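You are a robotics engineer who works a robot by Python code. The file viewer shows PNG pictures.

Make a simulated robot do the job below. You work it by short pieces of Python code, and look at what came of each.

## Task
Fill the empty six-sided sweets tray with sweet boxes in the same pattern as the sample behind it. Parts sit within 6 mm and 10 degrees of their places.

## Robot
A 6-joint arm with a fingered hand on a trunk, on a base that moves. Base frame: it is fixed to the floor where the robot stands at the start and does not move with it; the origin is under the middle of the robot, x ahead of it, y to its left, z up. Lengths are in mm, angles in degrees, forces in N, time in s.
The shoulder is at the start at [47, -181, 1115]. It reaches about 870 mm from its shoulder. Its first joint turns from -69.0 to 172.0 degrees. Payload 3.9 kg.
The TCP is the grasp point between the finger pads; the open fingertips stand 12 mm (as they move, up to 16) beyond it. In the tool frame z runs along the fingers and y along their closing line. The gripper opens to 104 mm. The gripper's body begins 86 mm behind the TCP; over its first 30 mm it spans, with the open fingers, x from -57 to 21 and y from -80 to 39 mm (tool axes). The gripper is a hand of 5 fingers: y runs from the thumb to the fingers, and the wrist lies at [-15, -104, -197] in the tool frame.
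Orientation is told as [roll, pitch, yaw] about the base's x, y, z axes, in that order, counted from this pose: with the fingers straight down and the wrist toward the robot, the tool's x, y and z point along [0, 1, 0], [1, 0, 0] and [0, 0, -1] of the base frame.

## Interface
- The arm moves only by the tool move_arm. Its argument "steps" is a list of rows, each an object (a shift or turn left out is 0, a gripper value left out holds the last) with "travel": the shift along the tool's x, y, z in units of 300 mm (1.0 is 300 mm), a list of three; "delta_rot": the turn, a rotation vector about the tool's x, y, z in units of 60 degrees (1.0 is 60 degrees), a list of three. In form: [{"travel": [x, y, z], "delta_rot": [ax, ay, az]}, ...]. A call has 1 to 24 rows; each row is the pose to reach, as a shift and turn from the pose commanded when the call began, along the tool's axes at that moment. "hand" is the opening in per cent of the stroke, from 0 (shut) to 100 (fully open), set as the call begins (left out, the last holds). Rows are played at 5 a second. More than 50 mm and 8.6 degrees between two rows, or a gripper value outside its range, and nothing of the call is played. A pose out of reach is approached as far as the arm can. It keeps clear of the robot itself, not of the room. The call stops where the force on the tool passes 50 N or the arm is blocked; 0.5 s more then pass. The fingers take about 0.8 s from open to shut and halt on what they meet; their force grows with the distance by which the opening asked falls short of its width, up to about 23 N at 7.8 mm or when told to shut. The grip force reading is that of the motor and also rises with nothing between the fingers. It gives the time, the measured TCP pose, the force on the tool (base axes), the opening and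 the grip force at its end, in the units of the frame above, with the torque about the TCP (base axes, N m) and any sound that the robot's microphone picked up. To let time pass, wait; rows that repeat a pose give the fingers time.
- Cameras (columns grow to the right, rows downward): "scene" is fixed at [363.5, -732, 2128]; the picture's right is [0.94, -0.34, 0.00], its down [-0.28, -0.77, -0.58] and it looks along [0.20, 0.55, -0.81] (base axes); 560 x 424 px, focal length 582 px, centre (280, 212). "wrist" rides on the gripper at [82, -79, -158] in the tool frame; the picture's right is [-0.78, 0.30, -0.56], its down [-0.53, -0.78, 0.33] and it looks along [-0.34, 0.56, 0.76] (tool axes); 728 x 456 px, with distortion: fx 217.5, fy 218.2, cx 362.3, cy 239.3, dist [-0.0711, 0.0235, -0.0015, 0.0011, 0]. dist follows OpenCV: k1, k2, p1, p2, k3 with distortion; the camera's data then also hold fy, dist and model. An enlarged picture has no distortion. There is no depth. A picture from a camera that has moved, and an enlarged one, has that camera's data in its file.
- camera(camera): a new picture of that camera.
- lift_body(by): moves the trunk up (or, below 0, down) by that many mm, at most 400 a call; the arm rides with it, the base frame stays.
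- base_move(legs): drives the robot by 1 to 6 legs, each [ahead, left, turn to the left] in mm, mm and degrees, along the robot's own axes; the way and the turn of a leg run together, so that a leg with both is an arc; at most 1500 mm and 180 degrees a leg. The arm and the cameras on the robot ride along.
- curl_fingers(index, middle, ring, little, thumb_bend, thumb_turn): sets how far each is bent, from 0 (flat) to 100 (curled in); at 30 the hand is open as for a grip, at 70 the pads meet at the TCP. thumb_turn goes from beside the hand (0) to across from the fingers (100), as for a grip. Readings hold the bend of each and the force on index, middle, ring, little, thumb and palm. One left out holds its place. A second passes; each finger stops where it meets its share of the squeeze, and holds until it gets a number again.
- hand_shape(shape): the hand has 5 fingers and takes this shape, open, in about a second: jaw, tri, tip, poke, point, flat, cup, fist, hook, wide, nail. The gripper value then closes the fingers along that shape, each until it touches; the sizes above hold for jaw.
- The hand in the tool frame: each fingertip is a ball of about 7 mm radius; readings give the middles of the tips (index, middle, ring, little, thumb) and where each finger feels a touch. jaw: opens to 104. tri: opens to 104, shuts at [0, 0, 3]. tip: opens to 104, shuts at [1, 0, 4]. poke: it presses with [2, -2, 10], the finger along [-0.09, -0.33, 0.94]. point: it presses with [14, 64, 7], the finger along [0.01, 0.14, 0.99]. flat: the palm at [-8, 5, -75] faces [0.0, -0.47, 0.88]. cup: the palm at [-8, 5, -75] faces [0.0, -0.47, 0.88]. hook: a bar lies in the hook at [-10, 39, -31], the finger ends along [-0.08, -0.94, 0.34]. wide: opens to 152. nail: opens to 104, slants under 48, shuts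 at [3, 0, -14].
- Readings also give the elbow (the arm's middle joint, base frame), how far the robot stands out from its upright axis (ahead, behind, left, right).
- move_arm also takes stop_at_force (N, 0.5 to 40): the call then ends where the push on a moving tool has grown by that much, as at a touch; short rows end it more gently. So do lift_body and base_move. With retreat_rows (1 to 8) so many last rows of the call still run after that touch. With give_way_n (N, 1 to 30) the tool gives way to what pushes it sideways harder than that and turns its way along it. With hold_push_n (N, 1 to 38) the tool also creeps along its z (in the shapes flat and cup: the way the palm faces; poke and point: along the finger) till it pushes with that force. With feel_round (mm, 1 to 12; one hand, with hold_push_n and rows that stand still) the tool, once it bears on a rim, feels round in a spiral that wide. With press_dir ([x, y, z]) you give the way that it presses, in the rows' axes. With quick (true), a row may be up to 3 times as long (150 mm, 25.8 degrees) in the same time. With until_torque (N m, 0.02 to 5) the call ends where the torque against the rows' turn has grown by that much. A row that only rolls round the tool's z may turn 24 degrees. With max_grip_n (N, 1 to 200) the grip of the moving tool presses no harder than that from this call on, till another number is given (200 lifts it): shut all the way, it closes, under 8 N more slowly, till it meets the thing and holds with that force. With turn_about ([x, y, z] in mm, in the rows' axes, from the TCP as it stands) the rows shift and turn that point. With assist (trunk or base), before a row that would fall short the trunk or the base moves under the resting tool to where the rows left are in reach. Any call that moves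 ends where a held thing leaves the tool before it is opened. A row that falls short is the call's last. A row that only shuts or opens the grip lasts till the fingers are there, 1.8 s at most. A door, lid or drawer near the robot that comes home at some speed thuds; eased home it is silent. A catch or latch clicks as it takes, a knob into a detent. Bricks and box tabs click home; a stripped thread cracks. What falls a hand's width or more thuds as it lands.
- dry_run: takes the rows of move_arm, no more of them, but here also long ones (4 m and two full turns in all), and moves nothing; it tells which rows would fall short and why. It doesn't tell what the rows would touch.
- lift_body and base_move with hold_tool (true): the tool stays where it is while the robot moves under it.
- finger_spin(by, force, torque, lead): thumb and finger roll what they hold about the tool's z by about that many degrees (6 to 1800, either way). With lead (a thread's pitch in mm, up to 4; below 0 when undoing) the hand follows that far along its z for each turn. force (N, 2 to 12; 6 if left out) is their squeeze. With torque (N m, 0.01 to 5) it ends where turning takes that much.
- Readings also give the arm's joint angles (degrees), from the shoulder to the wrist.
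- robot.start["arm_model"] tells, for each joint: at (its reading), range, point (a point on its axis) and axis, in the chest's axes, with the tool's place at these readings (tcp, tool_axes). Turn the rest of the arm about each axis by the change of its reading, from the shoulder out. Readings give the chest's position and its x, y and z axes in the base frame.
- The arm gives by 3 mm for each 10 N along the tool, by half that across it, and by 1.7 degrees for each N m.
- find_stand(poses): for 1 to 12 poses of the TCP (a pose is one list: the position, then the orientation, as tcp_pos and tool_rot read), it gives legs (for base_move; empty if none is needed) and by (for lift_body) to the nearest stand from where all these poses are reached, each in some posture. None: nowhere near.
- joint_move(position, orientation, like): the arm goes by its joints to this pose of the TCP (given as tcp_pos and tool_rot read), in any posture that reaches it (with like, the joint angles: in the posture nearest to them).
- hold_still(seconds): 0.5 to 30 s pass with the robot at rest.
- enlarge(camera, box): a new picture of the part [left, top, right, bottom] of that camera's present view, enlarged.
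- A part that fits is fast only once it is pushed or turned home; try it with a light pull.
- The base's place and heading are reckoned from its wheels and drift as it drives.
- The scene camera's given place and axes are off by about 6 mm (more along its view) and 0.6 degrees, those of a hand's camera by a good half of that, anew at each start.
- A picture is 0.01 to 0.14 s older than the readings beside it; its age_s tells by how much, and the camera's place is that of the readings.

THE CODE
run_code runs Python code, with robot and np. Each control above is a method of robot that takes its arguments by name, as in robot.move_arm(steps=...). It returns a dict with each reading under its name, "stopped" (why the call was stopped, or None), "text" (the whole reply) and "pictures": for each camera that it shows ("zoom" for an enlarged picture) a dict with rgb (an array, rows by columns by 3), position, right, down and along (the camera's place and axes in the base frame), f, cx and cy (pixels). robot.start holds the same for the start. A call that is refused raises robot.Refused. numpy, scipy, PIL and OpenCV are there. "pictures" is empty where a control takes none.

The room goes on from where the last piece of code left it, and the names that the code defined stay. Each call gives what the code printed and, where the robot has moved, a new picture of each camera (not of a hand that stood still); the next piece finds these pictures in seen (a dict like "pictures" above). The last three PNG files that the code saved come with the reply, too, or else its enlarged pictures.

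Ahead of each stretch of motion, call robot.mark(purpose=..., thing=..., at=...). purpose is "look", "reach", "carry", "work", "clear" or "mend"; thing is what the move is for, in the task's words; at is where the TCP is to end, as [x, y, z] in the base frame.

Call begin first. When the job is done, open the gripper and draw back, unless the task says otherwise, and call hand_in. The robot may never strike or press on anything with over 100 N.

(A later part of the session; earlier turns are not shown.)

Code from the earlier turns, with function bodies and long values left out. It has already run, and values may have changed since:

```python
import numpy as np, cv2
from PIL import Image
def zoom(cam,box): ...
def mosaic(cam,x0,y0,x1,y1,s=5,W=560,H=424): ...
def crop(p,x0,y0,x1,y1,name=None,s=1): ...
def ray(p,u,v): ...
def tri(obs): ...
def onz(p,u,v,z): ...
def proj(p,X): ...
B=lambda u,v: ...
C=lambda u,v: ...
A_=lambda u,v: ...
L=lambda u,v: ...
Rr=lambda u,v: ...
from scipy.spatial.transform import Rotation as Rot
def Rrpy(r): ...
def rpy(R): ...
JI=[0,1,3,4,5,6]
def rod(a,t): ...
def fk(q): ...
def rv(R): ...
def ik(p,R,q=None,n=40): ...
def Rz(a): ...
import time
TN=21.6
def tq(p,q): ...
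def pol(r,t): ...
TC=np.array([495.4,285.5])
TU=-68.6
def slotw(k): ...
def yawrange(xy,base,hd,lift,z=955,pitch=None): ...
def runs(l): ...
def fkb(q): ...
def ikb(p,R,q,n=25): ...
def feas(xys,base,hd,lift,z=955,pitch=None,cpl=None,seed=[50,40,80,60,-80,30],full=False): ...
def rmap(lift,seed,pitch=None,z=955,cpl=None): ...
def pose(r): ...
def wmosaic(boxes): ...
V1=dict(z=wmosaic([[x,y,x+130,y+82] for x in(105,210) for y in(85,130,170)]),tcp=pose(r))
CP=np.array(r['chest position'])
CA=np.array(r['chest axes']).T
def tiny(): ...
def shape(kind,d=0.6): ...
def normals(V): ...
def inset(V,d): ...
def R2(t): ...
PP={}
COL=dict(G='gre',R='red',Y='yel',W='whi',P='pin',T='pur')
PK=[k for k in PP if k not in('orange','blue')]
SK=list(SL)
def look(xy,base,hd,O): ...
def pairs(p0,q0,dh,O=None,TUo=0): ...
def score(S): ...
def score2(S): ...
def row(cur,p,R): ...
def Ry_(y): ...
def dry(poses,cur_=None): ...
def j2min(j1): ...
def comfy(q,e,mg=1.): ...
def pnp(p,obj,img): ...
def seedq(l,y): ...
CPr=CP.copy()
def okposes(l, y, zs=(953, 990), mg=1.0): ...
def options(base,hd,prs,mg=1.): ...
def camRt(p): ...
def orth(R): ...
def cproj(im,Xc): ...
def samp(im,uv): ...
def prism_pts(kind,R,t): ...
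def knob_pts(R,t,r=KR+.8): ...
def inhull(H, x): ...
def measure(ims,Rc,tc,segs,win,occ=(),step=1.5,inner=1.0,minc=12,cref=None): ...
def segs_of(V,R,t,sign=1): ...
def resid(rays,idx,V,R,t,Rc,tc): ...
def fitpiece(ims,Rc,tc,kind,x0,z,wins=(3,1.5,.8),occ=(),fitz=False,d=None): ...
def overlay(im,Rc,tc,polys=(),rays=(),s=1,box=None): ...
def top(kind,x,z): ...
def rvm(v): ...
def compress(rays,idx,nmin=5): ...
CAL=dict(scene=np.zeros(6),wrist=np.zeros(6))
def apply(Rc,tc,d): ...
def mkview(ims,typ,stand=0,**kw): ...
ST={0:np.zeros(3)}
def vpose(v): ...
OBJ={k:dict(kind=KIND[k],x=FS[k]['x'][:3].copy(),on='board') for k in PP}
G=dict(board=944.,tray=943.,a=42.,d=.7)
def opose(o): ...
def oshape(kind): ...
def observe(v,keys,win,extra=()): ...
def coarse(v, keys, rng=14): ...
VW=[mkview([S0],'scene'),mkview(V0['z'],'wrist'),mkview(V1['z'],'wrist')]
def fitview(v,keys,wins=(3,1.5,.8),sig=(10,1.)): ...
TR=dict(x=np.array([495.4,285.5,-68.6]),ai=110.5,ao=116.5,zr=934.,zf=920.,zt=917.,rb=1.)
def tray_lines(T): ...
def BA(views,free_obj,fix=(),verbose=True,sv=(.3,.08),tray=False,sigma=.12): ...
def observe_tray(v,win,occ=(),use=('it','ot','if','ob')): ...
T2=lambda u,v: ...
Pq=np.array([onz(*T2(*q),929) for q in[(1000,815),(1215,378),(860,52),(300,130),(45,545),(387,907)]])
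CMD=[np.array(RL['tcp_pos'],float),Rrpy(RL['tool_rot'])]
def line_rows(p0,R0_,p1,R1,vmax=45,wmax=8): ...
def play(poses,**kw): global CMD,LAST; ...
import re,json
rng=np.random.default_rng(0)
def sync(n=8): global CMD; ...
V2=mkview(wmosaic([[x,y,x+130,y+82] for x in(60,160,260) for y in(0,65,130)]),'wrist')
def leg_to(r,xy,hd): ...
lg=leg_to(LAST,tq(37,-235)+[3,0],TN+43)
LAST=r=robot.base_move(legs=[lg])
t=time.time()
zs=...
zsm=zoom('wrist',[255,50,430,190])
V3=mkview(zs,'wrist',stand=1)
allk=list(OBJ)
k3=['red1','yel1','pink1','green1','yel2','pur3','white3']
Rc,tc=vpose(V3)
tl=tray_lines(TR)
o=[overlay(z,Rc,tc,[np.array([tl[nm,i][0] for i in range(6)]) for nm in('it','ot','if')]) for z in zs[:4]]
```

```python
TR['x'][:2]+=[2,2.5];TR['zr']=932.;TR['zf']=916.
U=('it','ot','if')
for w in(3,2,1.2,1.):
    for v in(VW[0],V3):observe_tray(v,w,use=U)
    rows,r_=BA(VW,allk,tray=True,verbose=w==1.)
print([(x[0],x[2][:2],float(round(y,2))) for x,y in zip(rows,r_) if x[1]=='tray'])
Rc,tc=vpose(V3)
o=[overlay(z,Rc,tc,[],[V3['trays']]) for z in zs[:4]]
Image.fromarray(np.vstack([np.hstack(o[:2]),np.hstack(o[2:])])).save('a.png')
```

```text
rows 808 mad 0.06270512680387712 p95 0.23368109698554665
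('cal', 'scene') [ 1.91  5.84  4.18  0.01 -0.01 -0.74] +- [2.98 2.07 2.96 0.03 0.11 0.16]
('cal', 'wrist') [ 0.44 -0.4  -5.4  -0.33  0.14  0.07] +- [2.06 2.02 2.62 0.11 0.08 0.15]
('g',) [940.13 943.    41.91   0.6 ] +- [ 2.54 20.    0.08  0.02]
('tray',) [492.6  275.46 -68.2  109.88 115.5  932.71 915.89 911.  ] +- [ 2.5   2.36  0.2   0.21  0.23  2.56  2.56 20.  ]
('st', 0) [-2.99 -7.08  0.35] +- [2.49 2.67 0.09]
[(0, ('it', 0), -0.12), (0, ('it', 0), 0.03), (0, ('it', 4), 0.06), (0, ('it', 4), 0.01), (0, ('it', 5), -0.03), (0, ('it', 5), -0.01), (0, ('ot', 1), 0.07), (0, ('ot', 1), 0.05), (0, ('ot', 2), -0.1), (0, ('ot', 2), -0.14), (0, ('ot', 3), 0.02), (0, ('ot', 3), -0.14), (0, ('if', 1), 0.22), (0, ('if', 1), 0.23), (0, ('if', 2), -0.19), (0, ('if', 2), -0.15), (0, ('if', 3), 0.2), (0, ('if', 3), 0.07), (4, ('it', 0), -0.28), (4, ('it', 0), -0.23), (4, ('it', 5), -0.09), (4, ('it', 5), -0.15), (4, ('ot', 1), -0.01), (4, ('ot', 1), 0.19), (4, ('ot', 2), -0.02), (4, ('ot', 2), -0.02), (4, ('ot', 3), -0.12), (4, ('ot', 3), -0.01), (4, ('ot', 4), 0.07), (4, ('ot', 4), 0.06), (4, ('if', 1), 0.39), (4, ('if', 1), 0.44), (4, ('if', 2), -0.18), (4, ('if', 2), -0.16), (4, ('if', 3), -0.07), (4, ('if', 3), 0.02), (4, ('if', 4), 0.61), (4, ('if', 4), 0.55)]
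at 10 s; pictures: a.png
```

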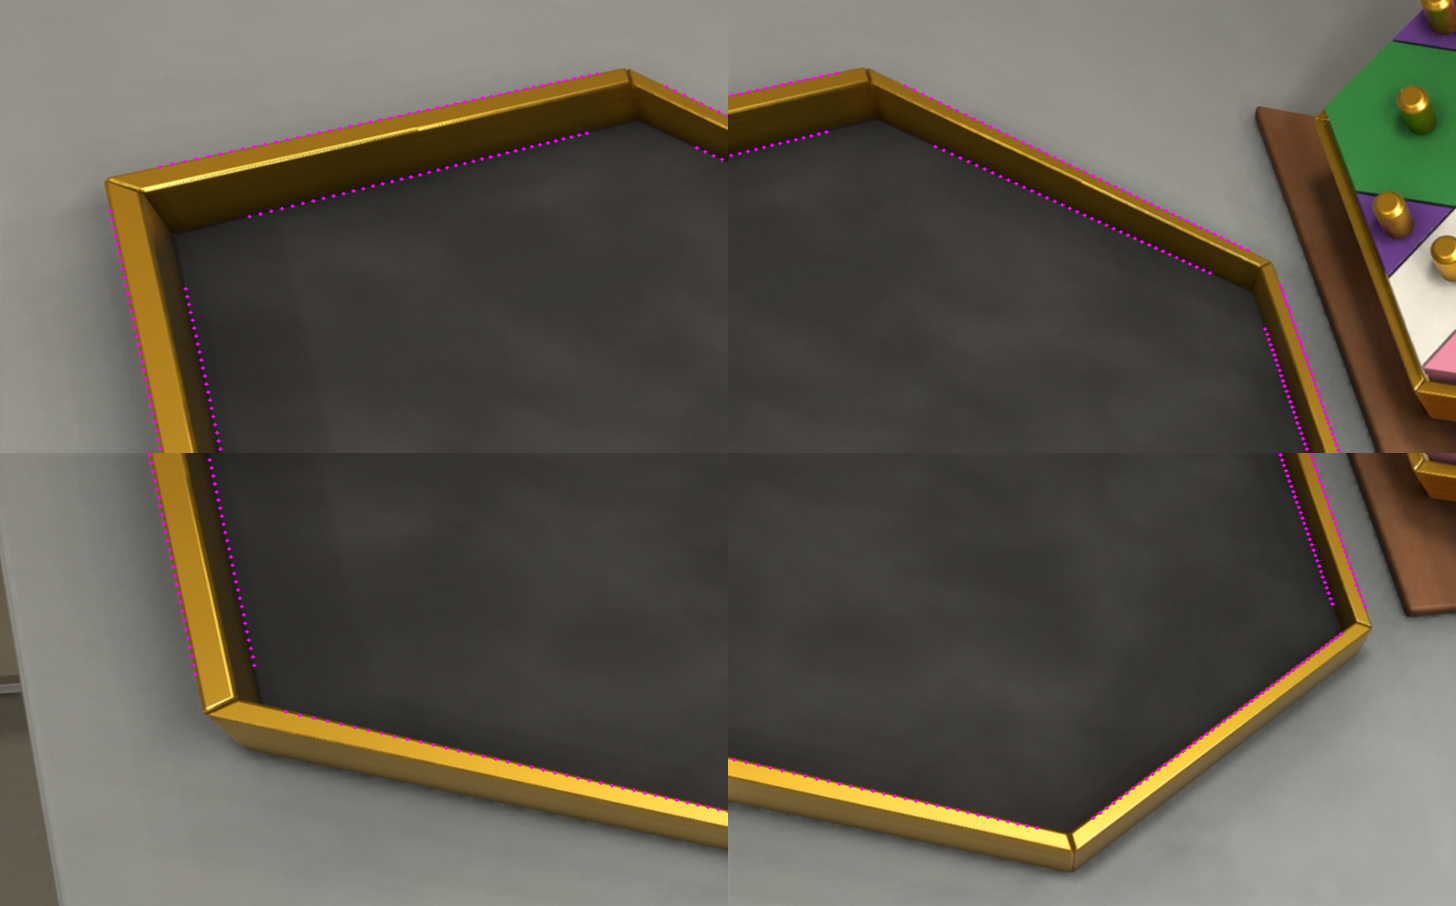

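```python
zf=zoom('wrist',[300,235,420,335])
pT,RT=pose(LAST);Rn,tn=camRt(zf);Rn=orth(Rn)
print('cam in tool',RT.T@(tn-pT),np.round(RT.T@Rn,4).tolist())
HE=[(pose(robot.start),camRt(robot.start['pictures']['wrist'])),(V1['tcp'],camRt(V1['z'][0])),((pT,RT),(Rn,tn))]
for (p_,R_),(Rc_,tc_) in HE:print(R_.T@(tc_-p_),np.degrees(rv(R_.T@orth(Rc_))))
def ball(c,r_,tc):
    d=c-tc;d/=np.linalg.norm(d);u=np.cross(d,[0,0,1]);u/=np.linalg.norm(u);v=np.cross(d,u)
    return np.array([c+r_*(np.cos(t)*u+np.sin(t)*v) for t in np.linspace(0,2*np.pi,40)])
F=np.array(LAST['fingertips'])@RT.T+pT
Rc,tc=apply(Rn,tn,CAL['wrist'])
Image.fromarray(overlay(zf,Rn,tn,[ball(F[i],7,tn) for i in(0,4)],s=2)).save('a.png')
Image.fromarray(overlay(zf,Rc,tc,[ball(F[i],7,tc) for i in(0,4)],s=2)).save('b.png')
```

```text
cam in tool [  82.08  -82.22 -157.23] [[-0.7745, -0.5371, -0.3342], [0.2968, -0.7751, 0.5578], [-0.5587, 0.3328, 0.7597]]
[  81.06  -78.84 -158.9 ] [-38.64  38.52 143.61]
[  80.    -78.78 -159.09] [-38.56  38.58 143.49]
[  82.08  -82.22 -157.23] [-38.7   38.61 143.44]
at 10 s; pictures: a.png, b.png
```

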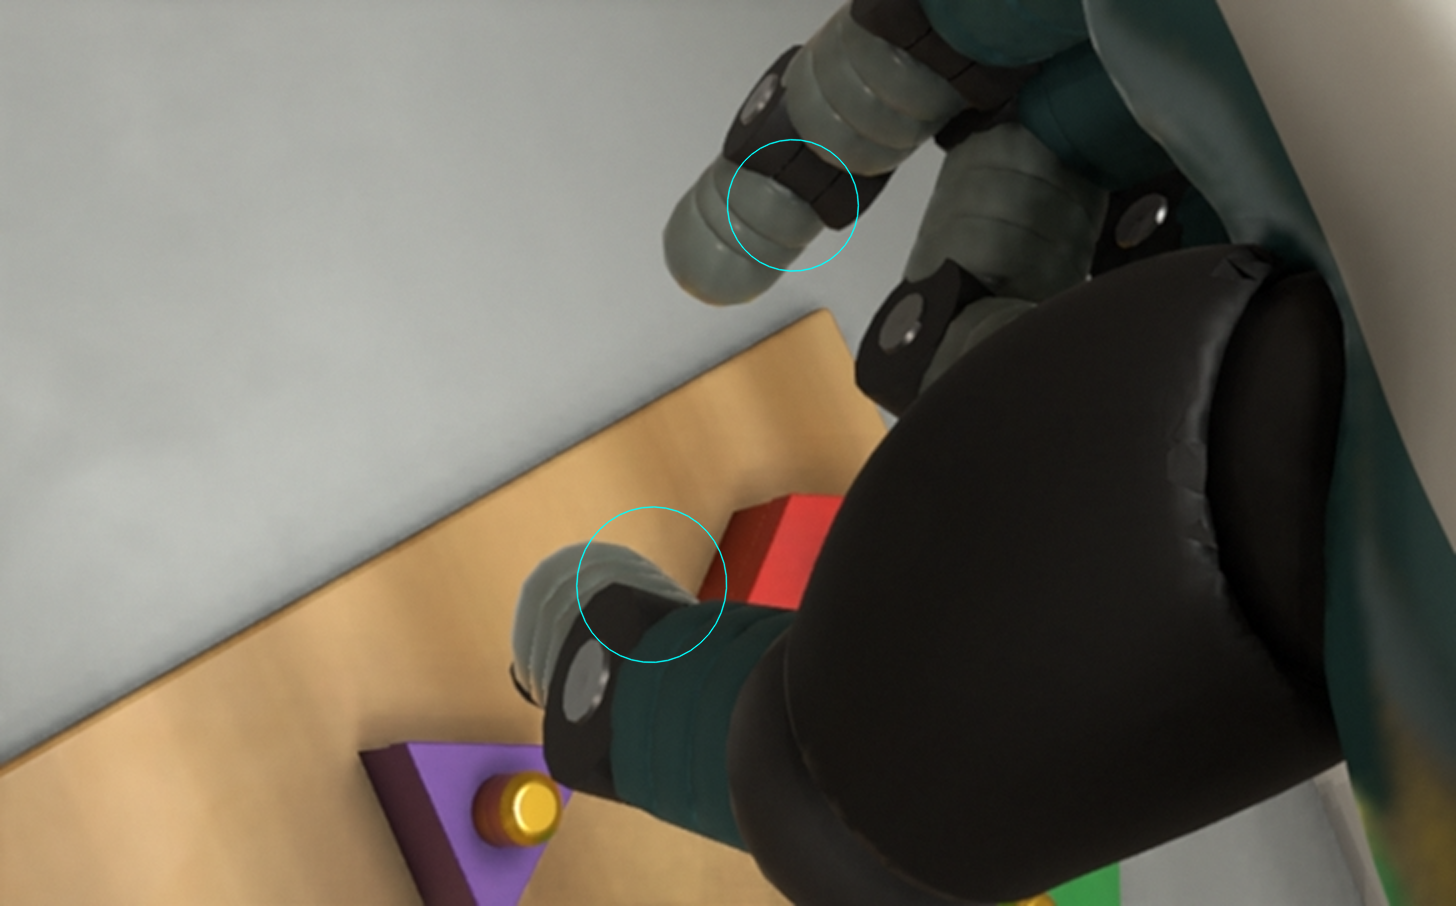

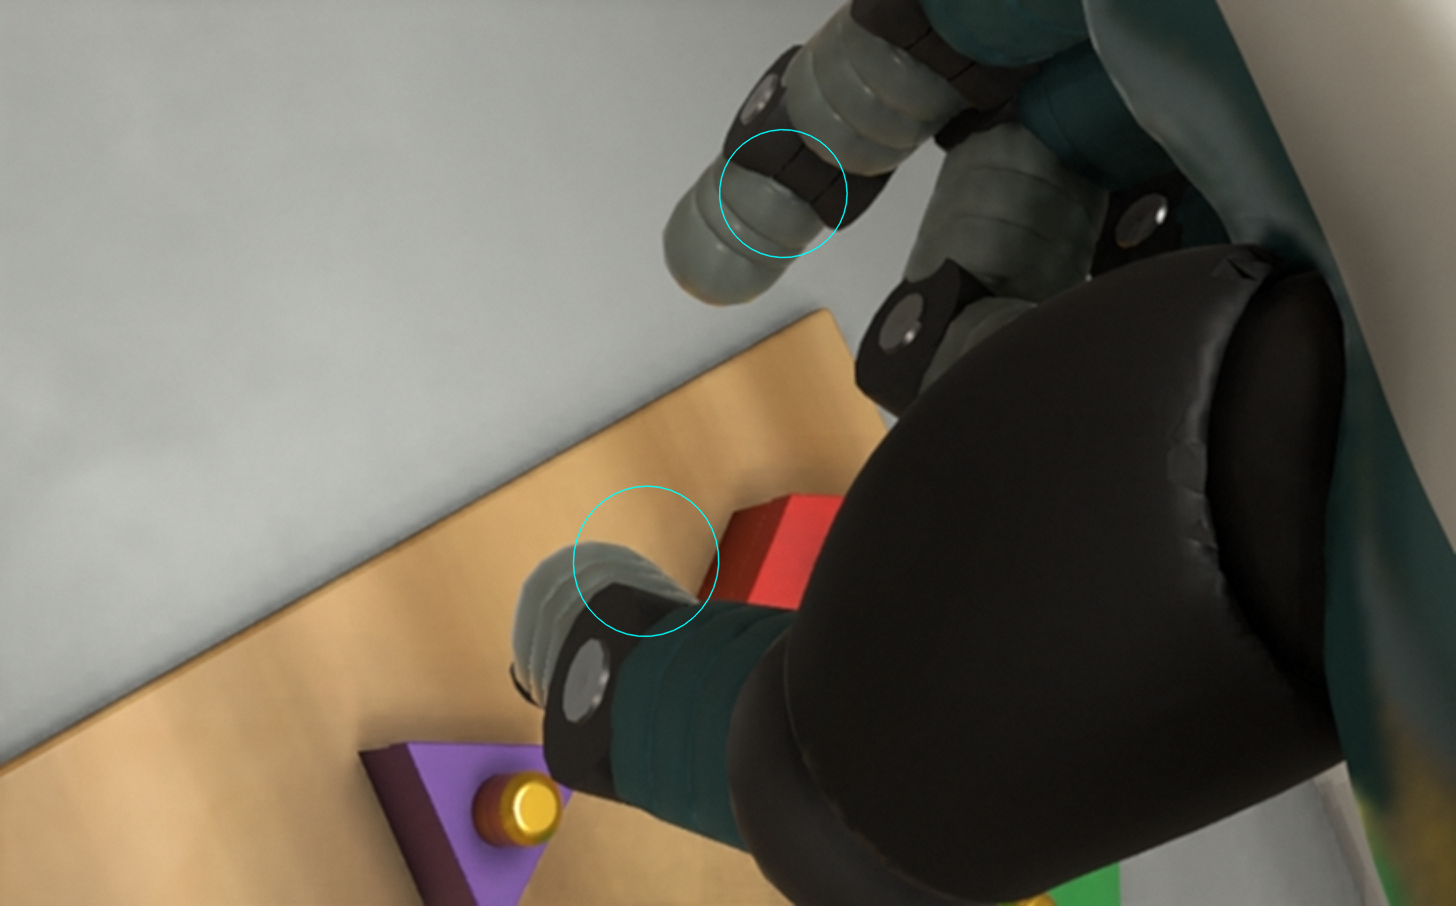

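```python
def setstand(r):
    global CP,CA,BASE,HD
    CP=np.array(r['chest position']);CA=orth(np.array(r['chest axes']).T);HD=np.degrees(np.arctan2(CA[1,0],CA[0,0]));BASE=CP[:2]-R2(HD)@CPr[:2]
setstand(LAST);print(BASE,HD,BASE@R2(TN))
def refresh():
    global TC,TU
    for k in PP:
        if k in OBJ and OBJ[k]['on']=='board':PP[k]=OBJ[k]['x'].copy()
    TC=TR['x'][:2].copy();TU=TR['x'][2]
refresh()
prs=[(k,s) for k in PK for s in SK if COL[s[0]]==k[:3]]
o=options(BASE,HD,prs)
for k in PK:print(k,{s:v for (k2,s),v in o.items() if k2==k and v})
sync()
```

```text
[ 119.96 -201.84] 64.7548232392322 [  37.23 -231.83]
red1 {'R0': [(-68, 9, -30, 110), (112, 12, -75, -20)], 'R1': [(52, 6, -45, -20)], 'R2': [(-8, 8, 75, 110), (172, 4, -75, -60)]}
yel1 {'Y0': [(-4, 9, -75, 85)], 'Y1': [(-64, 3, 90, 100), (116, 12, -80, -25)], 'Y2': [(56, 4, -35, -20)]}
pink1 {}
pur1 {'T0': [(-138, 5, 105, 125), (-18, 5, -75, 120), (102, 1, -75, -75)], 'T1': [(-78, 5, 105, 125), (42, 1, -75, -75)], 'T2': [(-138, 5, 105, 125), (102, 1, -75, -75)], 'T3': [(-78, 1, 125, 125), (162, 1, -75, -75)], 'T4': [(-18, 2, 105, 110)], 'T5': [(-78, 5, 105, 125)]}
white1 {'W2': [(199, 1, -150, -150)]}
green1 {'G0': [(-40, 11, 35, 85), (20, 20, -25, 70), (80, 20, -85, 10), (140, 13, -110, -50), (200, 1, -110, -110)], 'G1': [(-100, 8, 50, 85), (-40, 20, -10, 85), (20, 21, -70, 30), (80, 17, -110, -30), (140, 5, -110, -90)], 'G2': [(20, 11, 35, 85), (80, 12, -25, 30), (140, 12, -85, -30), (200, 5, -110, -90)]}
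green2 {'G0': [(-30, 2, 25, 30), (30, 14, -35, 30), (90, 20, -95, 0), (150, 11, -110, -60)], 'G1': [(-30, 11, -20, 30), (30, 21, -80, 20), (90, 15, -110, -40), (150, 3, -110, -100)], 'G2': [(30, 2, 25, 30), (90, 12, -35, 20), (150, 12, -95, -40), (210, 3, -110, -100)]}
red3 {'R0': [(-67, 1, -35, -35), (113, 17, -100, -20)], 'R1': [(53, 15, -50, 20)], 'R2': [(173, 8, -100, -65)]}
pur2 {'T0': [(-125, 16, 10, 85), (-5, 40, -110, 85), (115, 20, -110, -15)], 'T1': [(-65, 17, 5, 85), (55, 22, -110, -5)], 'T2': [(-5, 17, -30, 50), (115, 9, -110, -70)], 'T3': [(55, 9, -10, 30), (175, 5, -110, -90)], 'T4': [(-5, 4, 70, 85), (115, 6, -50, -25)], 'T5': [(-65, 1, 85, 85), (55, 13, -35, 25), (175, 4, -110, -95)]}
yel2 {'Y0': [(-4, 7, -75, 20), (176, 6, -120, -95)], 'Y1': [(116, 14, -90, -25)], 'Y2': [(56, 12, -35, 20)]}
pur3 {'T0': [(-185, 1, 70, 70), (-65, 9, 30, 70), (55, 15, -110, 45), (175, 8, -110, -75)], 'T1': [(-125, 2, 65, 70), (-5, 6, 30, 55), (115, 10, -110, -65)], 'T2': [(-65, 9, 30, 70), (55, 7, -90, -60)], 'T3': [(-5, 5, 50, 70), (115, 3, -70, -60)], 'T4': [(55, 2, 30, 35), (175, 6, -110, -85)], 'T5': [(-5, 9, 30, 70), (115, 8, -95, -60)]}
red2 {'R0': [(-66, 6, 80, 105), (114, 1, -95, -95)], 'R2': [(-6, 6, 80, 105), (174, 1, -95, -95)]}
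pur4 {'T0': [(-159, 4, 100, 115), (-39, 4, 100, 115)], 'T1': [(-99, 4, 100, 115)], 'T4': [(-39, 3, 105, 115)]}
green3 {'G0': [(-37, 3, 40, 50), (23, 3, 40, 50), (143, 7, -125, -95), (203, 3, -125, -115)], 'G1': [(-97, 2, 45, 50), (-37, 3, 40, 50), (83, 7, -125, -95), (143, 7, -125, -95)], 'G2': [(23, 3, 40, 50), (203, 7, -125, -95)]}
yel3 {}
pur5 {}
pink2 {}
pink3 {'P0': [(143, 4, -145, -130)]}
white2 {'W2': [(218, 5, -155, -135)]}
white3 {'W0': [(-31, 15, -65, 5)], 'W1': [(89, 11, -80, -30)]}
pur6 {'T0': [(-74, 5, -40, -20), (46, 18, -105, -20), (166, 9, -105, -65)], 'T1': [(-14, 6, -45, -20), (106, 11, -105, -55)], 'T2': [(46, 13, -80, -20)], 'T3': [(106, 9, -60, -20)], 'T4': [(166, 6, -100, -75)], 'T5': [(106, 13, -85, -25)]}
sync [ 663.2    84.67 1123.62] [-0.09 -0.45 64.81] shift [171.77 453.23  -0.8 ] rms 0.38 meas-cmd [-0.9   1.63  1.38] [ 0.09  0.15 -0.11]
at 10 s; pictures: scene, wrist
```

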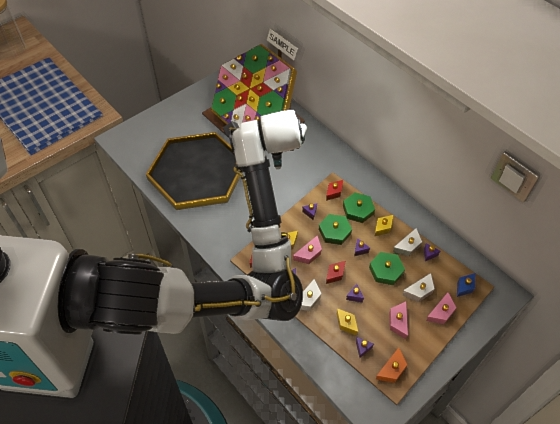

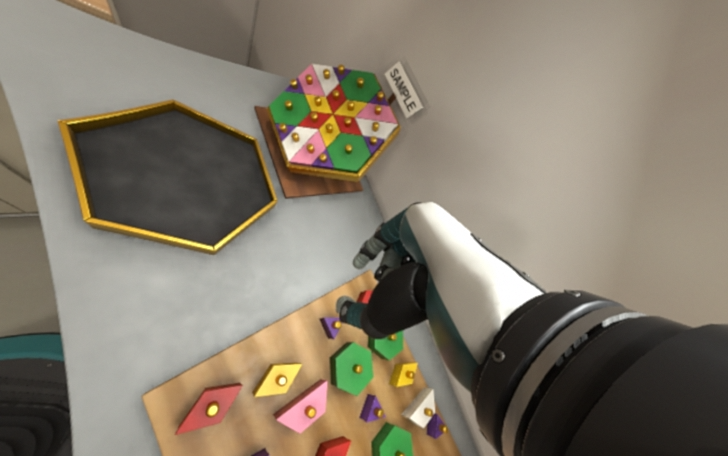

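```python
HE_t=np.array([82,-79,-158.]);HE_R=Rot.from_rotvec(np.radians([-38.63,38.57,143.52])).as_matrix()
def camtool(Rc,tc):
    R=Rc@HE_R.T;return tc-R@HE_t,R
def yaw_of(R): return np.degrees(np.arctan2(R[1,1],R[0,1]))
def wrap(x,m=360): return (x+m/2)%m-m/2
def sstep(s): s=np.clip(s,0,1);return s*s*(3-2*s)
def path(p0,R0_,p1,R1,dyaw,zt,via=None,ymid=None,up=0,down=0,v=46.,w=7.8):
    """smooth path; rises straight by 'up' before leaving, comes down straight for the last 'down' mm"""
    p0=np.array(p0,float);p1=np.array(p1,float);y0=yaw_of(R0_)
    s=np.linspace(0,1,400);c=(p0[:2]+p1[:2])/2+(0 if via is None else 2*np.array(via))
    xy=((1-s)**2)[:,None]*p0[:2]+(2*s*(1-s))[:,None]*c+(s**2)[:,None]*p1[:2]
    fy=s if ymid is None else np.clip(s+ymid*s*(1-s)*2,0,1)
    d=np.r_[0,np.cumsum(np.linalg.norm(np.diff(xy,axis=0),axis=1))];Lh=max(d[-1],1e-6)
    za=p0[2]+up;zb=p1[2]+down
    if zt is None: z=za+(zb-za)*s
    else:
        k=min(60,Lh/2);e=lambda x:np.sqrt(1-(1-np.clip(x/k,0,1))**2)
        z=zt+(za-zt)*(1-e(d))+(zb-zt)*(1-e(Lh-d))
    P=np.c_[xy,z];Y=fy*dyaw
    n=20
    if up>0:P=np.r_[p0+np.outer(np.arange(n)/n,[0,0,up]),P];Y=np.r_[np.zeros(n),Y]
    if down>0:P=np.r_[P,p1+np.outer(1-np.arange(1,n+1)/n,[0,0,down])];Y=np.r_[Y,np.full(n,dyaw)]
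    dP=np.diff(P,axis=0);cost=np.maximum(np.linalg.norm(dP*[1,1,1.6],axis=1)/v,np.abs(np.diff(Y))/w);T=np.r_[0,np.cumsum(cost)]
    for N in range(max(2,int(np.ceil(T[-1]))),200):
        sp=np.ones(N);
        if N>=5: sp[0]=.45;sp[1]=.85;sp[-1]=.35;sp[-2]=.75
        elif N>=2: sp[-1]=.6
        if sp.sum()>=T[-1]:break
    tt=np.cumsum(sp)/sp.sum()*T[-1];Pn=np.stack([np.interp(tt,T,P[:,i]) for i in range(3)],1);Yn=np.interp(tt,T,Y)
    dR=rv((Rz(dyaw)@R0_).T@R1)
    return [(Pn[i],Rz(Yn[i])@R0_@Rot.from_rotvec(dR*tt[i]/T[-1]).as_matrix()) for i in range(N)]
def track(ps,q):
    Q=[];E=[]
    for p,R in ps:
        q,e,_=ik(CA.T@(p-CP),CA.T@R,q,n=15);Q.append(q);E.append(e)
    return np.array(Q),np.array(E)
def margin(ps,q0):
    Q,E=track(ps,q0);g,s=comfy(Q,E,0)
    m=np.min([Q[:,1]-j2min(Q[:,0]),115-np.abs(Q[:,4]),-15-Q[:,4],(Q[:,2]-18)/2,143-Q[:,2],(s-16)/2,163-np.abs(Q[:,3]),171-np.abs(Q[:,5]),-E*10+20],axis=0)
    return m.min(),np.abs(np.diff(np.r_[[q0],Q],axis=0)).max(),Q
def qnow(): return np.array(LAST['joint angles'])[JI]
def plan(p1,R1,dyaw,zt,up=0,down=0,start=None,q0=None):
    st=CMD if start is None else start;q0=qnow() if q0 is None else q0
    best=None;fw=pol(1,HD)
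    for off in(0,30,-30,60,-60,90,120):
        for ym in(0,.25,-.25,.5,-.5):
            ps=path(st[0],st[1],p1,R1,dyaw,zt,via=fw*off,ymid=ym,up=up,down=down)
            m,dq,Q=margin(ps,q0);sc_=min(m,4)*3-len(ps)*.3-abs(off)*.01-abs(ym)-max(0,dq-14)*.3
            if best is None or sc_>best[0]:best=(sc_,ps,m,dq,off,ym,Q)
            if off==0 and ym==0 and m>=4 and dq<14:break
        else: continue
        break
    print('plan rows',len(best[1]),'margin %.1f dq %.1f'%best[2:4],'via',best[4:6],'q',best[6][-1].round(0))
    return best[1],best[2]
def run(ps,check=True,**kw):
    if check:
        pp=ps if len(ps)<=24 else [ps[i] for i in np.unique(np.round(np.linspace(0,len(ps)-1,24)).astype(int))]
        if len(ps)>24: pp=[p for p in pp if abs(np.degrees(np.linalg.norm(rv(CMD[1].T@p[1]))))<179.9]
        t=robot.dry_run(steps=[row(CMD,*p) for p in pp])['text']
        if not t.startswith('every'):raise RuntimeError(t)
    n=len(ps);k=int(np.ceil(n/24));cuts=np.round(np.linspace(0,n,k+1)).astype(int)
    for i in range(k):
        r=play(ps[cuts[i]:cuts[i+1]],**(kw if i==0 else {}))
        if r['stopped']:break
    return r
def status(r=None):
    r=LAST if r is None else r
    w=r['pictures'].get('wrist') or robot.camera(camera='wrist')['pictures']['wrist'];Rc,tc=camRt(w);p,R=camtool(orth(Rc),tc)
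    print('t',r['time_s'],'cmd',CMD[0],rpy(CMD[1]),'| read-cmd',pose(r)[0]-CMD[0],'| cam-cmd',p-CMD[0],wrap(rpy(R)-rpy(CMD[1])),'| F',r['ft_force'],'w',r['gripper_width'],'g',r['grasp_force'],'tips',r['fingertips'][0],r['fingertips'][4])
k='green2';yp=HD-70
tg=np.r_[OBJ[k]['x'][:2],995.]
ps,m=plan(tg,Ry_(yp),wrap(yp-yaw_of(CMD[1])),None)
robot.mark(purpose='reach',thing='green six-sided sweet box',at=tg.round().tolist())
run(ps);status()
```

```text
plan rows 11 margin 18.2 dq 6.9 via (0, 0) q [ 31.  32.  71.  -4. -85.  57.]
t 12.2 cmd [847.52  14.35 995.  ] [ 0.    0.   -5.25] | read-cmd [0.38 0.25 1.2 ] | cam-cmd [ 0.98 -1.61  0.16] [ 0.08  0.39 -0.15] | F [-0.3, -0.1, -0.8] w 30.0 g 0.0 tips [-0.2, 21.0, 3.7] [1.3, -23.3, 2.7]
at 12 s; pictures: scene, wrist
```

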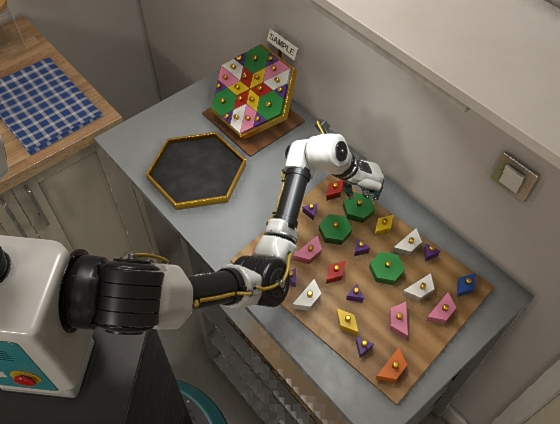

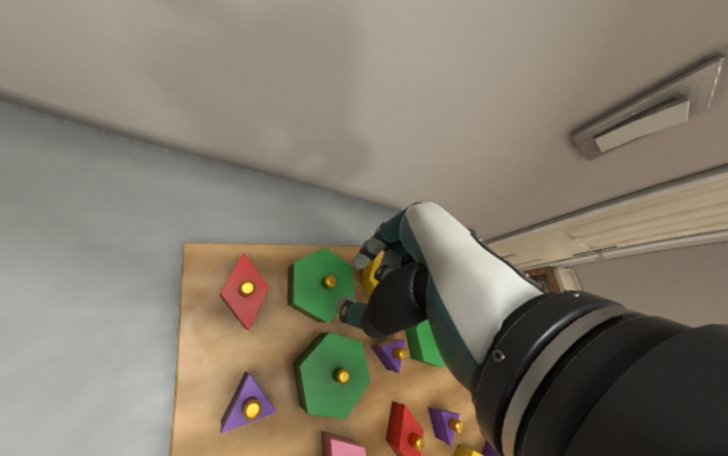

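```python
zs=wmosaic([[275,240,395,330],[210,245,330,335],[275,325,415,425],[205,350,325,445],[370,380,480,456]])
V4=mkview(zs,'wrist',stand=1);VW.append(V4)
k4=['green2','red3','green1','pur2','pur3','red2','pur4']
print(coarse(V4,k4,10),fitview(V4,k4))
rows,r_=BA(VW,allk,tray=True,verbose=2,sv=(.8,.12))
zc=zoom('scene',[320,155,412,225])
Image.fromarray(cv2.resize(zc['rgb'],None,fx=2,fy=2,interpolation=cv2.INTER_CUBIC)).save('a.png')
Rc,tc=vpose(V4)
pT,RT=camtool(V4['R'],V4['t']);F=np.array(LAST['fingertips'])@RT.T+pT
Image.fromarray(overlay(zs[0],Rc,tc,[top('hex',OBJ['green2']['x'],G['board'])]+[ball(F[i],7,tc) for i in(0,4)],s=2)).save('b.png')
```

```text
(array([2., 8., 0.]), np.float64(2.725944262935111)) (54, np.float64(0.08823422300628102), array([ 4.94,  5.09,  0.37,  0.14,  0.17, -0.09]))
rows 862 mad 0.060709800612315235 p95 0.24034846790966652
('cal', 'scene') [ 4.5   5.11  8.09  0.02  0.06 -0.68] +- [2.75 1.81 3.96 0.03 0.12 0.17]
('cal', 'wrist') [ 3.21 -0.08  0.15 -0.33  0.17  0.1 ] +- [1.68 1.31 2.22 0.12 0.09 0.16]
('g',) [937.19 943.    41.94   0.6 ] +- [ 2.85 20.    0.13  0.01]
('tray',) [498.28 277.5  -68.29 109.9  115.54 929.84 913.07 911.  ] +- [ 1.71  1.62  0.21  0.34  0.36  2.88  2.9  20.  ]
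('st', 0) [-1.88 -0.57  0.3 ] +- [2.03 2.17 0.11]
('v', 0) [ 0.  0.  0.  0.  0. -0.] +- [0.01 0.01 0.01 0.   0.   0.  ]
('v', 1) [ 0.02  0.52  0.21  0.01 -0.05  0.01] +- [0.46 0.47 0.44 0.06 0.06 0.06]
('v', 2) [-0.79  0.79  0.33 -0.06  0.02  0.07] +- [0.54 0.49 0.61 0.06 0.06 0.06]
('v', 3) [-0.04 -0.79  0.48  0.08  0.01 -0.05] +- [0.46 0.47 0.42 0.06 0.06 0.06]
('v', 4) [ 0.32 -0.64 -0.28 -0.12 -0.06  0.03] +- [0.66 0.73 0.57 0.07 0.06 0.07]
('v', 5) [ 0.82  0.11 -0.74  0.03  0.1  -0.05] +- [0.71 0.74 0.64 0.08 0.07 0.07]
at 12 s; pictures: a.png, b.png
```

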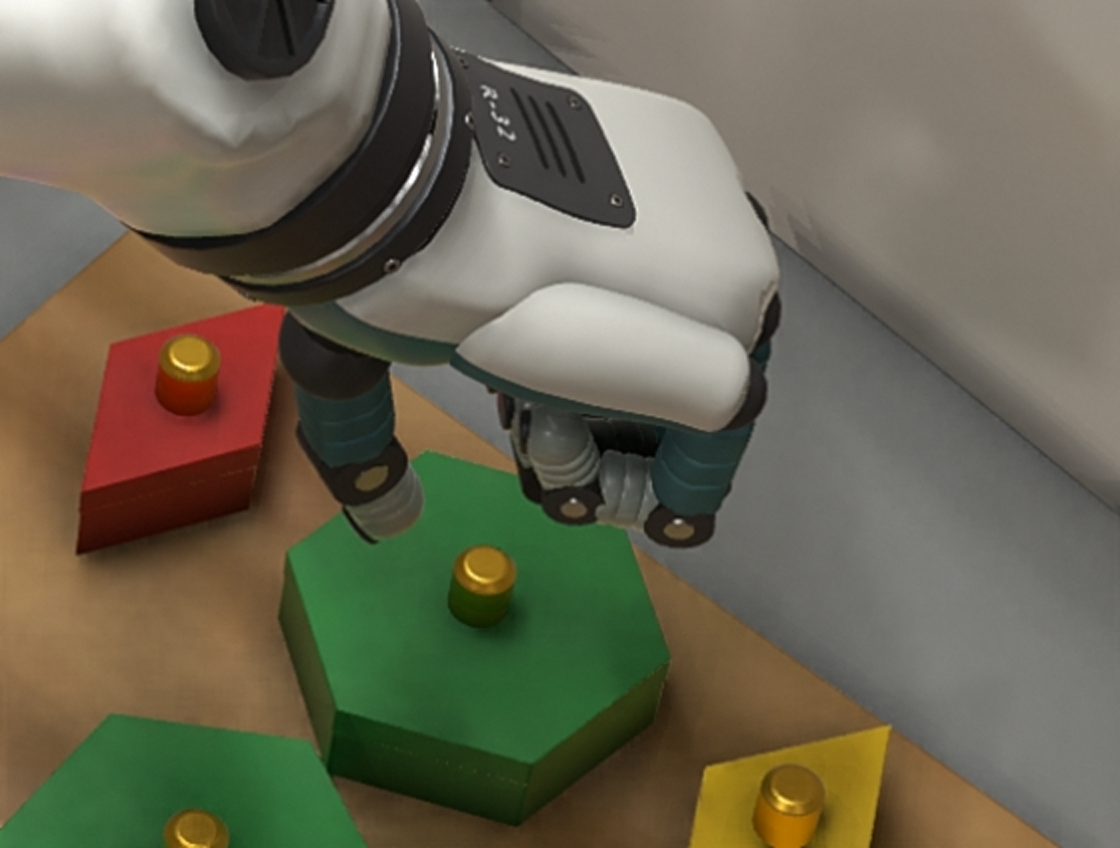

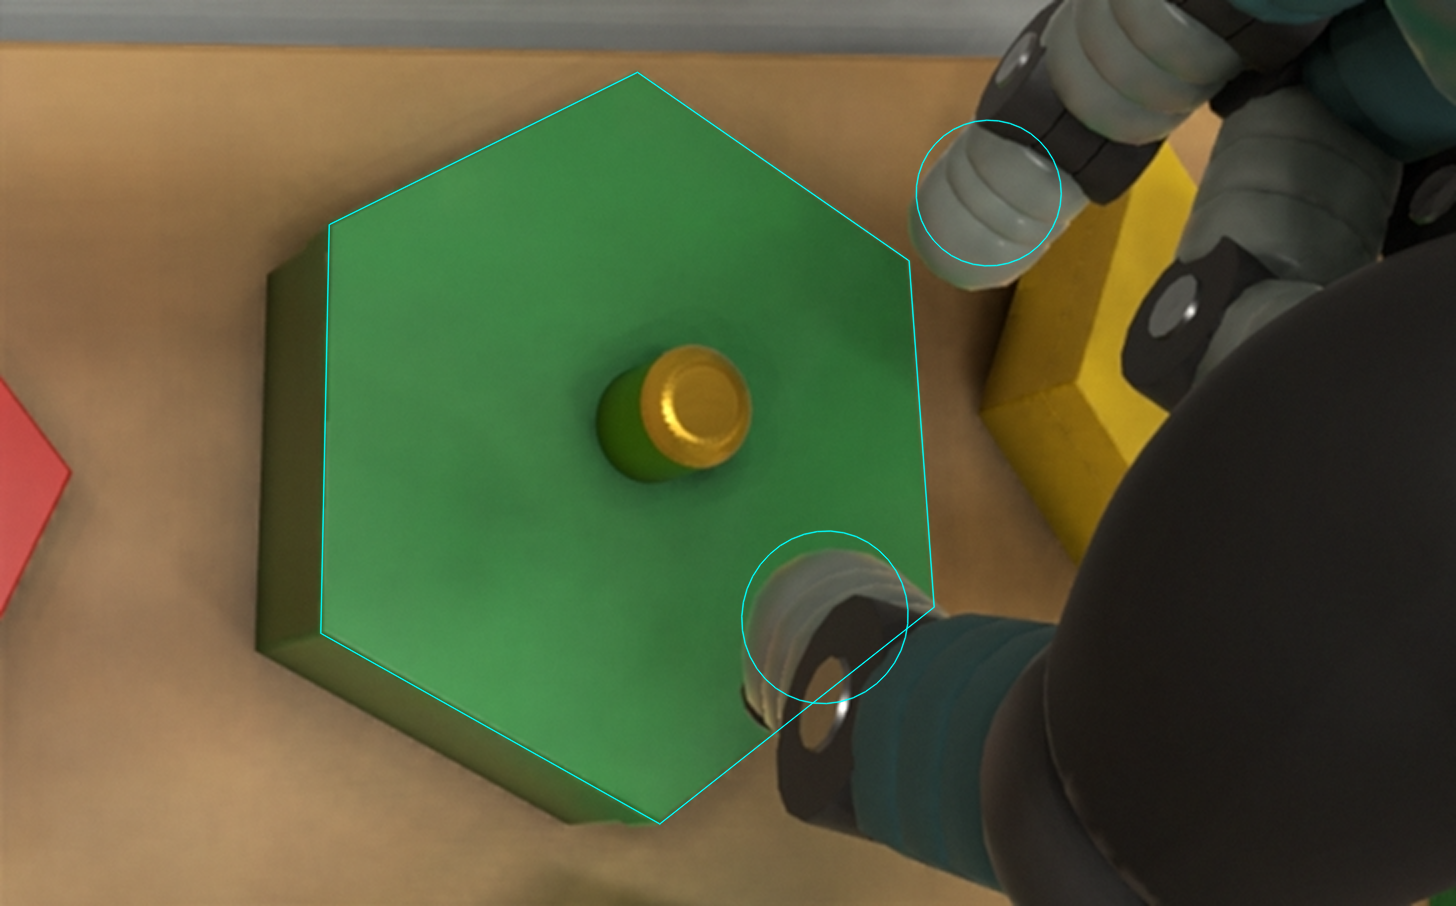

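```python
def asp(im,Rc,tc): return dict(f=im['f'],cx=im['cx'],cy=im['cy'],position=tc,right=Rc[:,0],down=Rc[:,1],along=Rc[:,2])
pw=asp(zs[0],*vpose(V4));psn=asp(zc,*vpose(VW[0]))
Xt,e=tri([(pw,825/2,635/2),(psn,388/2,503/2)]);print('thumb',Xt,e,'pred',F[4])
Xk,e=tri([(pw,700/2,402/2),(psn,485/2,565/2)]);print('knobtop',Xk,e,OBJ['green2']['x'],G['board'])
Rc,tc=vpose(V4)
print('thumb in cam',(Xt-tc)@Rc,'nominal',(np.array(LAST['fingertips'][4])-HE_t)@HE_R)
o_,d_=ray(pw,972/2,228/2);xi=(np.array(LAST['fingertips'][0])-HE_t)@HE_R;print('index in cam',d_@Rc*np.linalg.norm(xi),'nominal',xi)
# box height from bottom corners
for (u,v),(u2,v2) in[((321,632),(256,650)),((329,225),(267,275)),((660,823),(570,824))]:
    T_=onz(pw,u/2,v/2,G['board']);zz=np.arange(905,925,.1);e=[np.linalg.norm(onz(pw,u2/2,v2/2,z)[:2]-(T_[:2]+(OBJ['green2']['x'][:2]-T_[:2])*.014)) for z in zz];print('h',G['board']-zz[np.argmin(e)],min(e))
```

```text
thumb [825.53  12.91 987.23] [np.float64(0.1425413713411791), np.float64(0.14254137134097708)] pred [825.4   16.23 992.62]
knobtop [853.14  15.95 950.37] [np.float64(0.01340403771464817), np.float64(0.013404037714419063)] [852.96  15.84 141.53] 937.1940552580488
thumb in cam [-15.68  55.74 186.45] nominal [-10.51  53.55 180.17]
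index in cam [ -3.27  22.58 205.87] nominal [  3.23  20.33 206.11]
h 23.79405525804691 0.05704288302041996
h 23.09405525804675 0.31272592742046657
h 23.294055258046797 0.05456997561677729
at 12 s; pictures: none, as the robot has not moved
```

```python
HB=24.;KH=13.2
p=CMD[0].copy();R=CMD[1];p1=p+[4.8,5.5,0]
ps=[(np.r_[(p+p1)[:2]/2,986],R),(np.r_[p1[:2],972],R),(np.r_[p1[:2],962],R),(np.r_[p1[:2],958],R)]
robot.mark(purpose='reach',thing='green six-sided sweet box',at=[852,20,952])
play(ps);status()
r=play([(np.r_[p1[:2],958-1.0*i],R) for i in range(1,15)],stop_at_force=2.0);print(r['text']);status()
```

```text
t 13.5 cmd [852.32  19.85 958.  ] [ 0.    0.   -5.25] | read-cmd [-0.62  0.65  1.4 ] | cam-cmd [-1.07 -1.62  0.49] [ 0.03  0.42 -0.06] | F [-0.4, -0.1, 0.4] w 30.0 g 0.1 tips [-0.2, 21.0, 3.7] [1.3, -23.3, 2.7]
STOPPED stopped in row 8: the force on the tool changed by as much as was asked; the commanded pose now lies on the row's line, as far along as the tool got
time_s: 15.6
tcp_pos: [851.1, 20.4, 954.7]
tool_rot: [0.0, 0.2, -5.2]
ft_force: [-1.7, 0.2, 1.2]
ft_torque: [0.02, -0.02, 0.02]
gripper_width: 30.0
grasp_force: 0.1
shape: tip
bend: [59.0, 93.0, 95.0, 96.0, 57.0, 100.0]
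finger forces: [0.8, 0.1, 0.0, 0.1, 0.0, 0.0]
fingertips: [[-0.2, 21.0, 3.7], [-9.3, -3.7, -47.8], [-24.6, -6.9, -55.9], [-36.4, -8.0, -61.1], [1.3, -23.3, 2.7]]
touch: [[3.5, 22.0, 11.9], -, -, -, -]
joint angles: [31.1, 29.3, 0.0, 65.0, -6.2, -78.7, 58.6]
elbow: [508.6, -181.8, 1104.7]
joints allow a turn about the tool's z of: [50.0, -100.0]
trunk travel left (down, up): [-439.0, 19.0]
robot x, y, heading: [120.1, -201.9, 64.9]
stands out: [549.0, 296.0, 294.0, 614.0]
chest position: [113.5, -229.8, 1334.8]
chest axes: [[0.4269, 0.9043, -0.0024], [-0.9043, 0.4269, 0.0034], [0.0041, 0.0007, 1.0]]
stopped in row 8: the force on the tool changed by as much as was asked; the commanded pose now lies on the row's line, as far along as the tool got
t 15.6 cmd [851.1  20.4 954.7] [-0.   0.2 -5.2] | read-cmd [0. 0. 0.] | cam-cmd [ 0.1  -2.46 -0.57] [ 0.06  0.08 -0.06] | F [-1.7, 0.2, 1.2] w 30.0 g 0.1 tips [-0.2, 21.0, 3.7] [1.3, -23.3, 2.7]
at 16 s; pictures: scene, wrist
```

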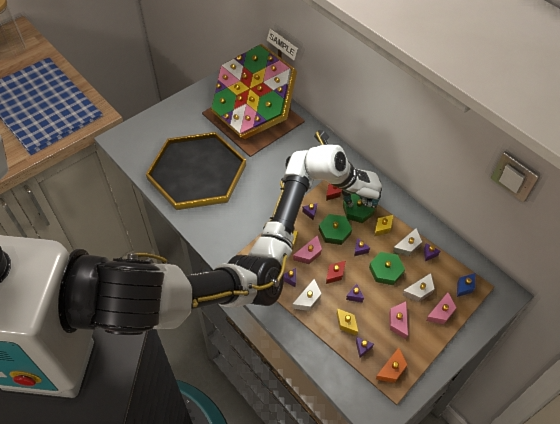

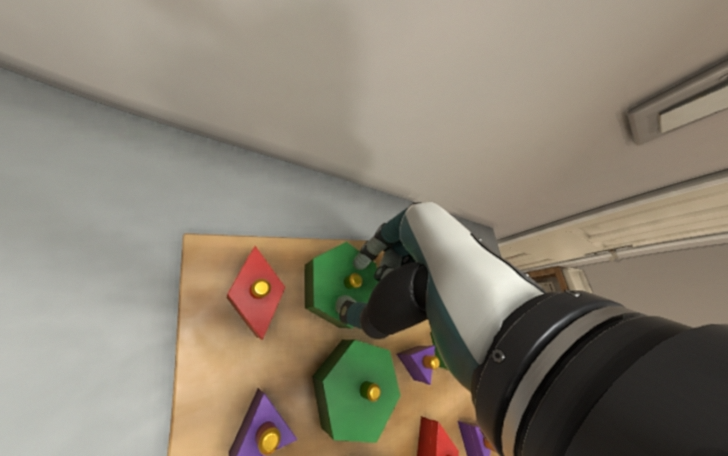

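```python
zs=wmosaic([[295,235,415,330],[215,240,335,340],[300,335,440,445],[215,380,335,456]])
V5=mkview(zs,'wrist',stand=1);VW.append(V5)
k5=['green2','red3','green1','pur2','pur3']
print(fitview(V5,k5))
WPRI=(np.array([4.8,-2.2,-5.,0,0,0]),[.9,.9,.9,.3,.3,.3])
rows,r_=BA(VW,allk,tray=True,verbose=2,sv=(.8,.12))
def truetool(v):
    Rc,tc=vpose(v);d=CAL['wrist'];R=Rc@rvm(d[3:]).T;t=tc-R@d[:3];return camtool(R,t)
pT,RT=truetool(V5);print('tool',pT,rpy(RT),'knob base in tool',RT.T@(np.r_[OBJ['green2']['x'][:2],G['board']]-pT))
Rc,tc=vpose(V5);F=np.array(LAST['fingertips'])@RT.T+pT
Image.fromarray(overlay(zs[0],Rc,tc,[top('hex',OBJ['green2']['x'],G['board'])]+[ball(F[i],7,tc) for i in(0,4)],s=2)).save('b.png')
zc=zoom('scene',[315,165,407,235])
Rc,tc=vpose(VW[0]);Image.fromarray(overlay(zc,Rc,tc,[ball(F[i],7,tc) for i in(0,4)],s=2)).save('a.png')
sync();status()
```

```text
(38, np.float64(0.08349912645301479), array([-0.23, -1.7 ,  0.68, -0.06,  0.15, -0.03]))
rows 900 mad 0.06425852308559798 p95 0.25013352886213963
('cal', 'scene') [ 4.95  2.1   3.5   0.03  0.   -0.77] +- [2.54 1.11 2.95 0.03 0.1  0.14]
('cal', 'wrist') [ 5.4  -2.25 -4.63 -0.29  0.15  0.03] +- [0.76 0.72 0.82 0.11 0.08 0.14]
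('g',) [942.67 943.    41.94   0.61] +- [ 1.23 20.    0.11  0.01]
('tray',) [496.87 277.72 -68.18 109.92 115.56 935.36 918.59 911.  ] +- [ 1.25  1.19  0.18  0.28  0.3   1.27  1.3  20.  ]
('st', 0) [-1.91 -1.95  0.33] +- [1.66 1.78 0.1 ]
('v', 0) [ 0.  0.  0.  0.  0. -0.] +- [0.01 0.01 0.01 0.   0.   0.  ]
('v', 1) [-0.08  0.65  0.17  0.01 -0.06  0.02] +- [0.44 0.46 0.4  0.06 0.05 0.06]
('v', 2) [-0.66  0.63  0.52 -0.05  0.    0.08] +- [0.53 0.48 0.57 0.06 0.06 0.06]
('v', 3) [-0.15 -0.71  0.44  0.08  0.   -0.04] +- [0.45 0.47 0.4  0.06 0.05 0.06]
('v', 4) [ 0.4  -0.71 -0.14 -0.09 -0.07  0.02] +- [0.59 0.65 0.52 0.06 0.06 0.06]
('v', 5) [ 0.96  0.87 -0.98  0.02  0.06 -0.06] +- [0.52 0.53 0.48 0.07 0.07 0.06]
('v', 6) [-0.01 -0.76  0.28 -0.01  0.09 -0.02] +- [0.54 0.53 0.52 0.08 0.07 0.07]
tool [852.01  17.9  954.33] [-0.03  0.24 -5.28] knob base in tool [-1.17  0.27 11.66]
sync [852.23  19.86 953.82] [-0.01  0.   -5.24] shift [ 1.13 -0.54 -0.88] rms 0.4 meas-cmd [-1.13  0.54  0.88] [0.01 0.2  0.04]
t 15.6 cmd [852.23  19.86 953.82] [-0.01  0.   -5.24] | read-cmd [-1.13  0.54  0.88] | cam-cmd [-1.03 -1.92  0.31] [ 0.07  0.28 -0.01] | F [-1.7, 0.2, 1.2] w 30.0 g 0.1 tips [-0.2, 21.0, 3.7] [1.3, -23.3, 2.7]
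at 16 s; pictures: scene, wrist, b.png, a.png
```

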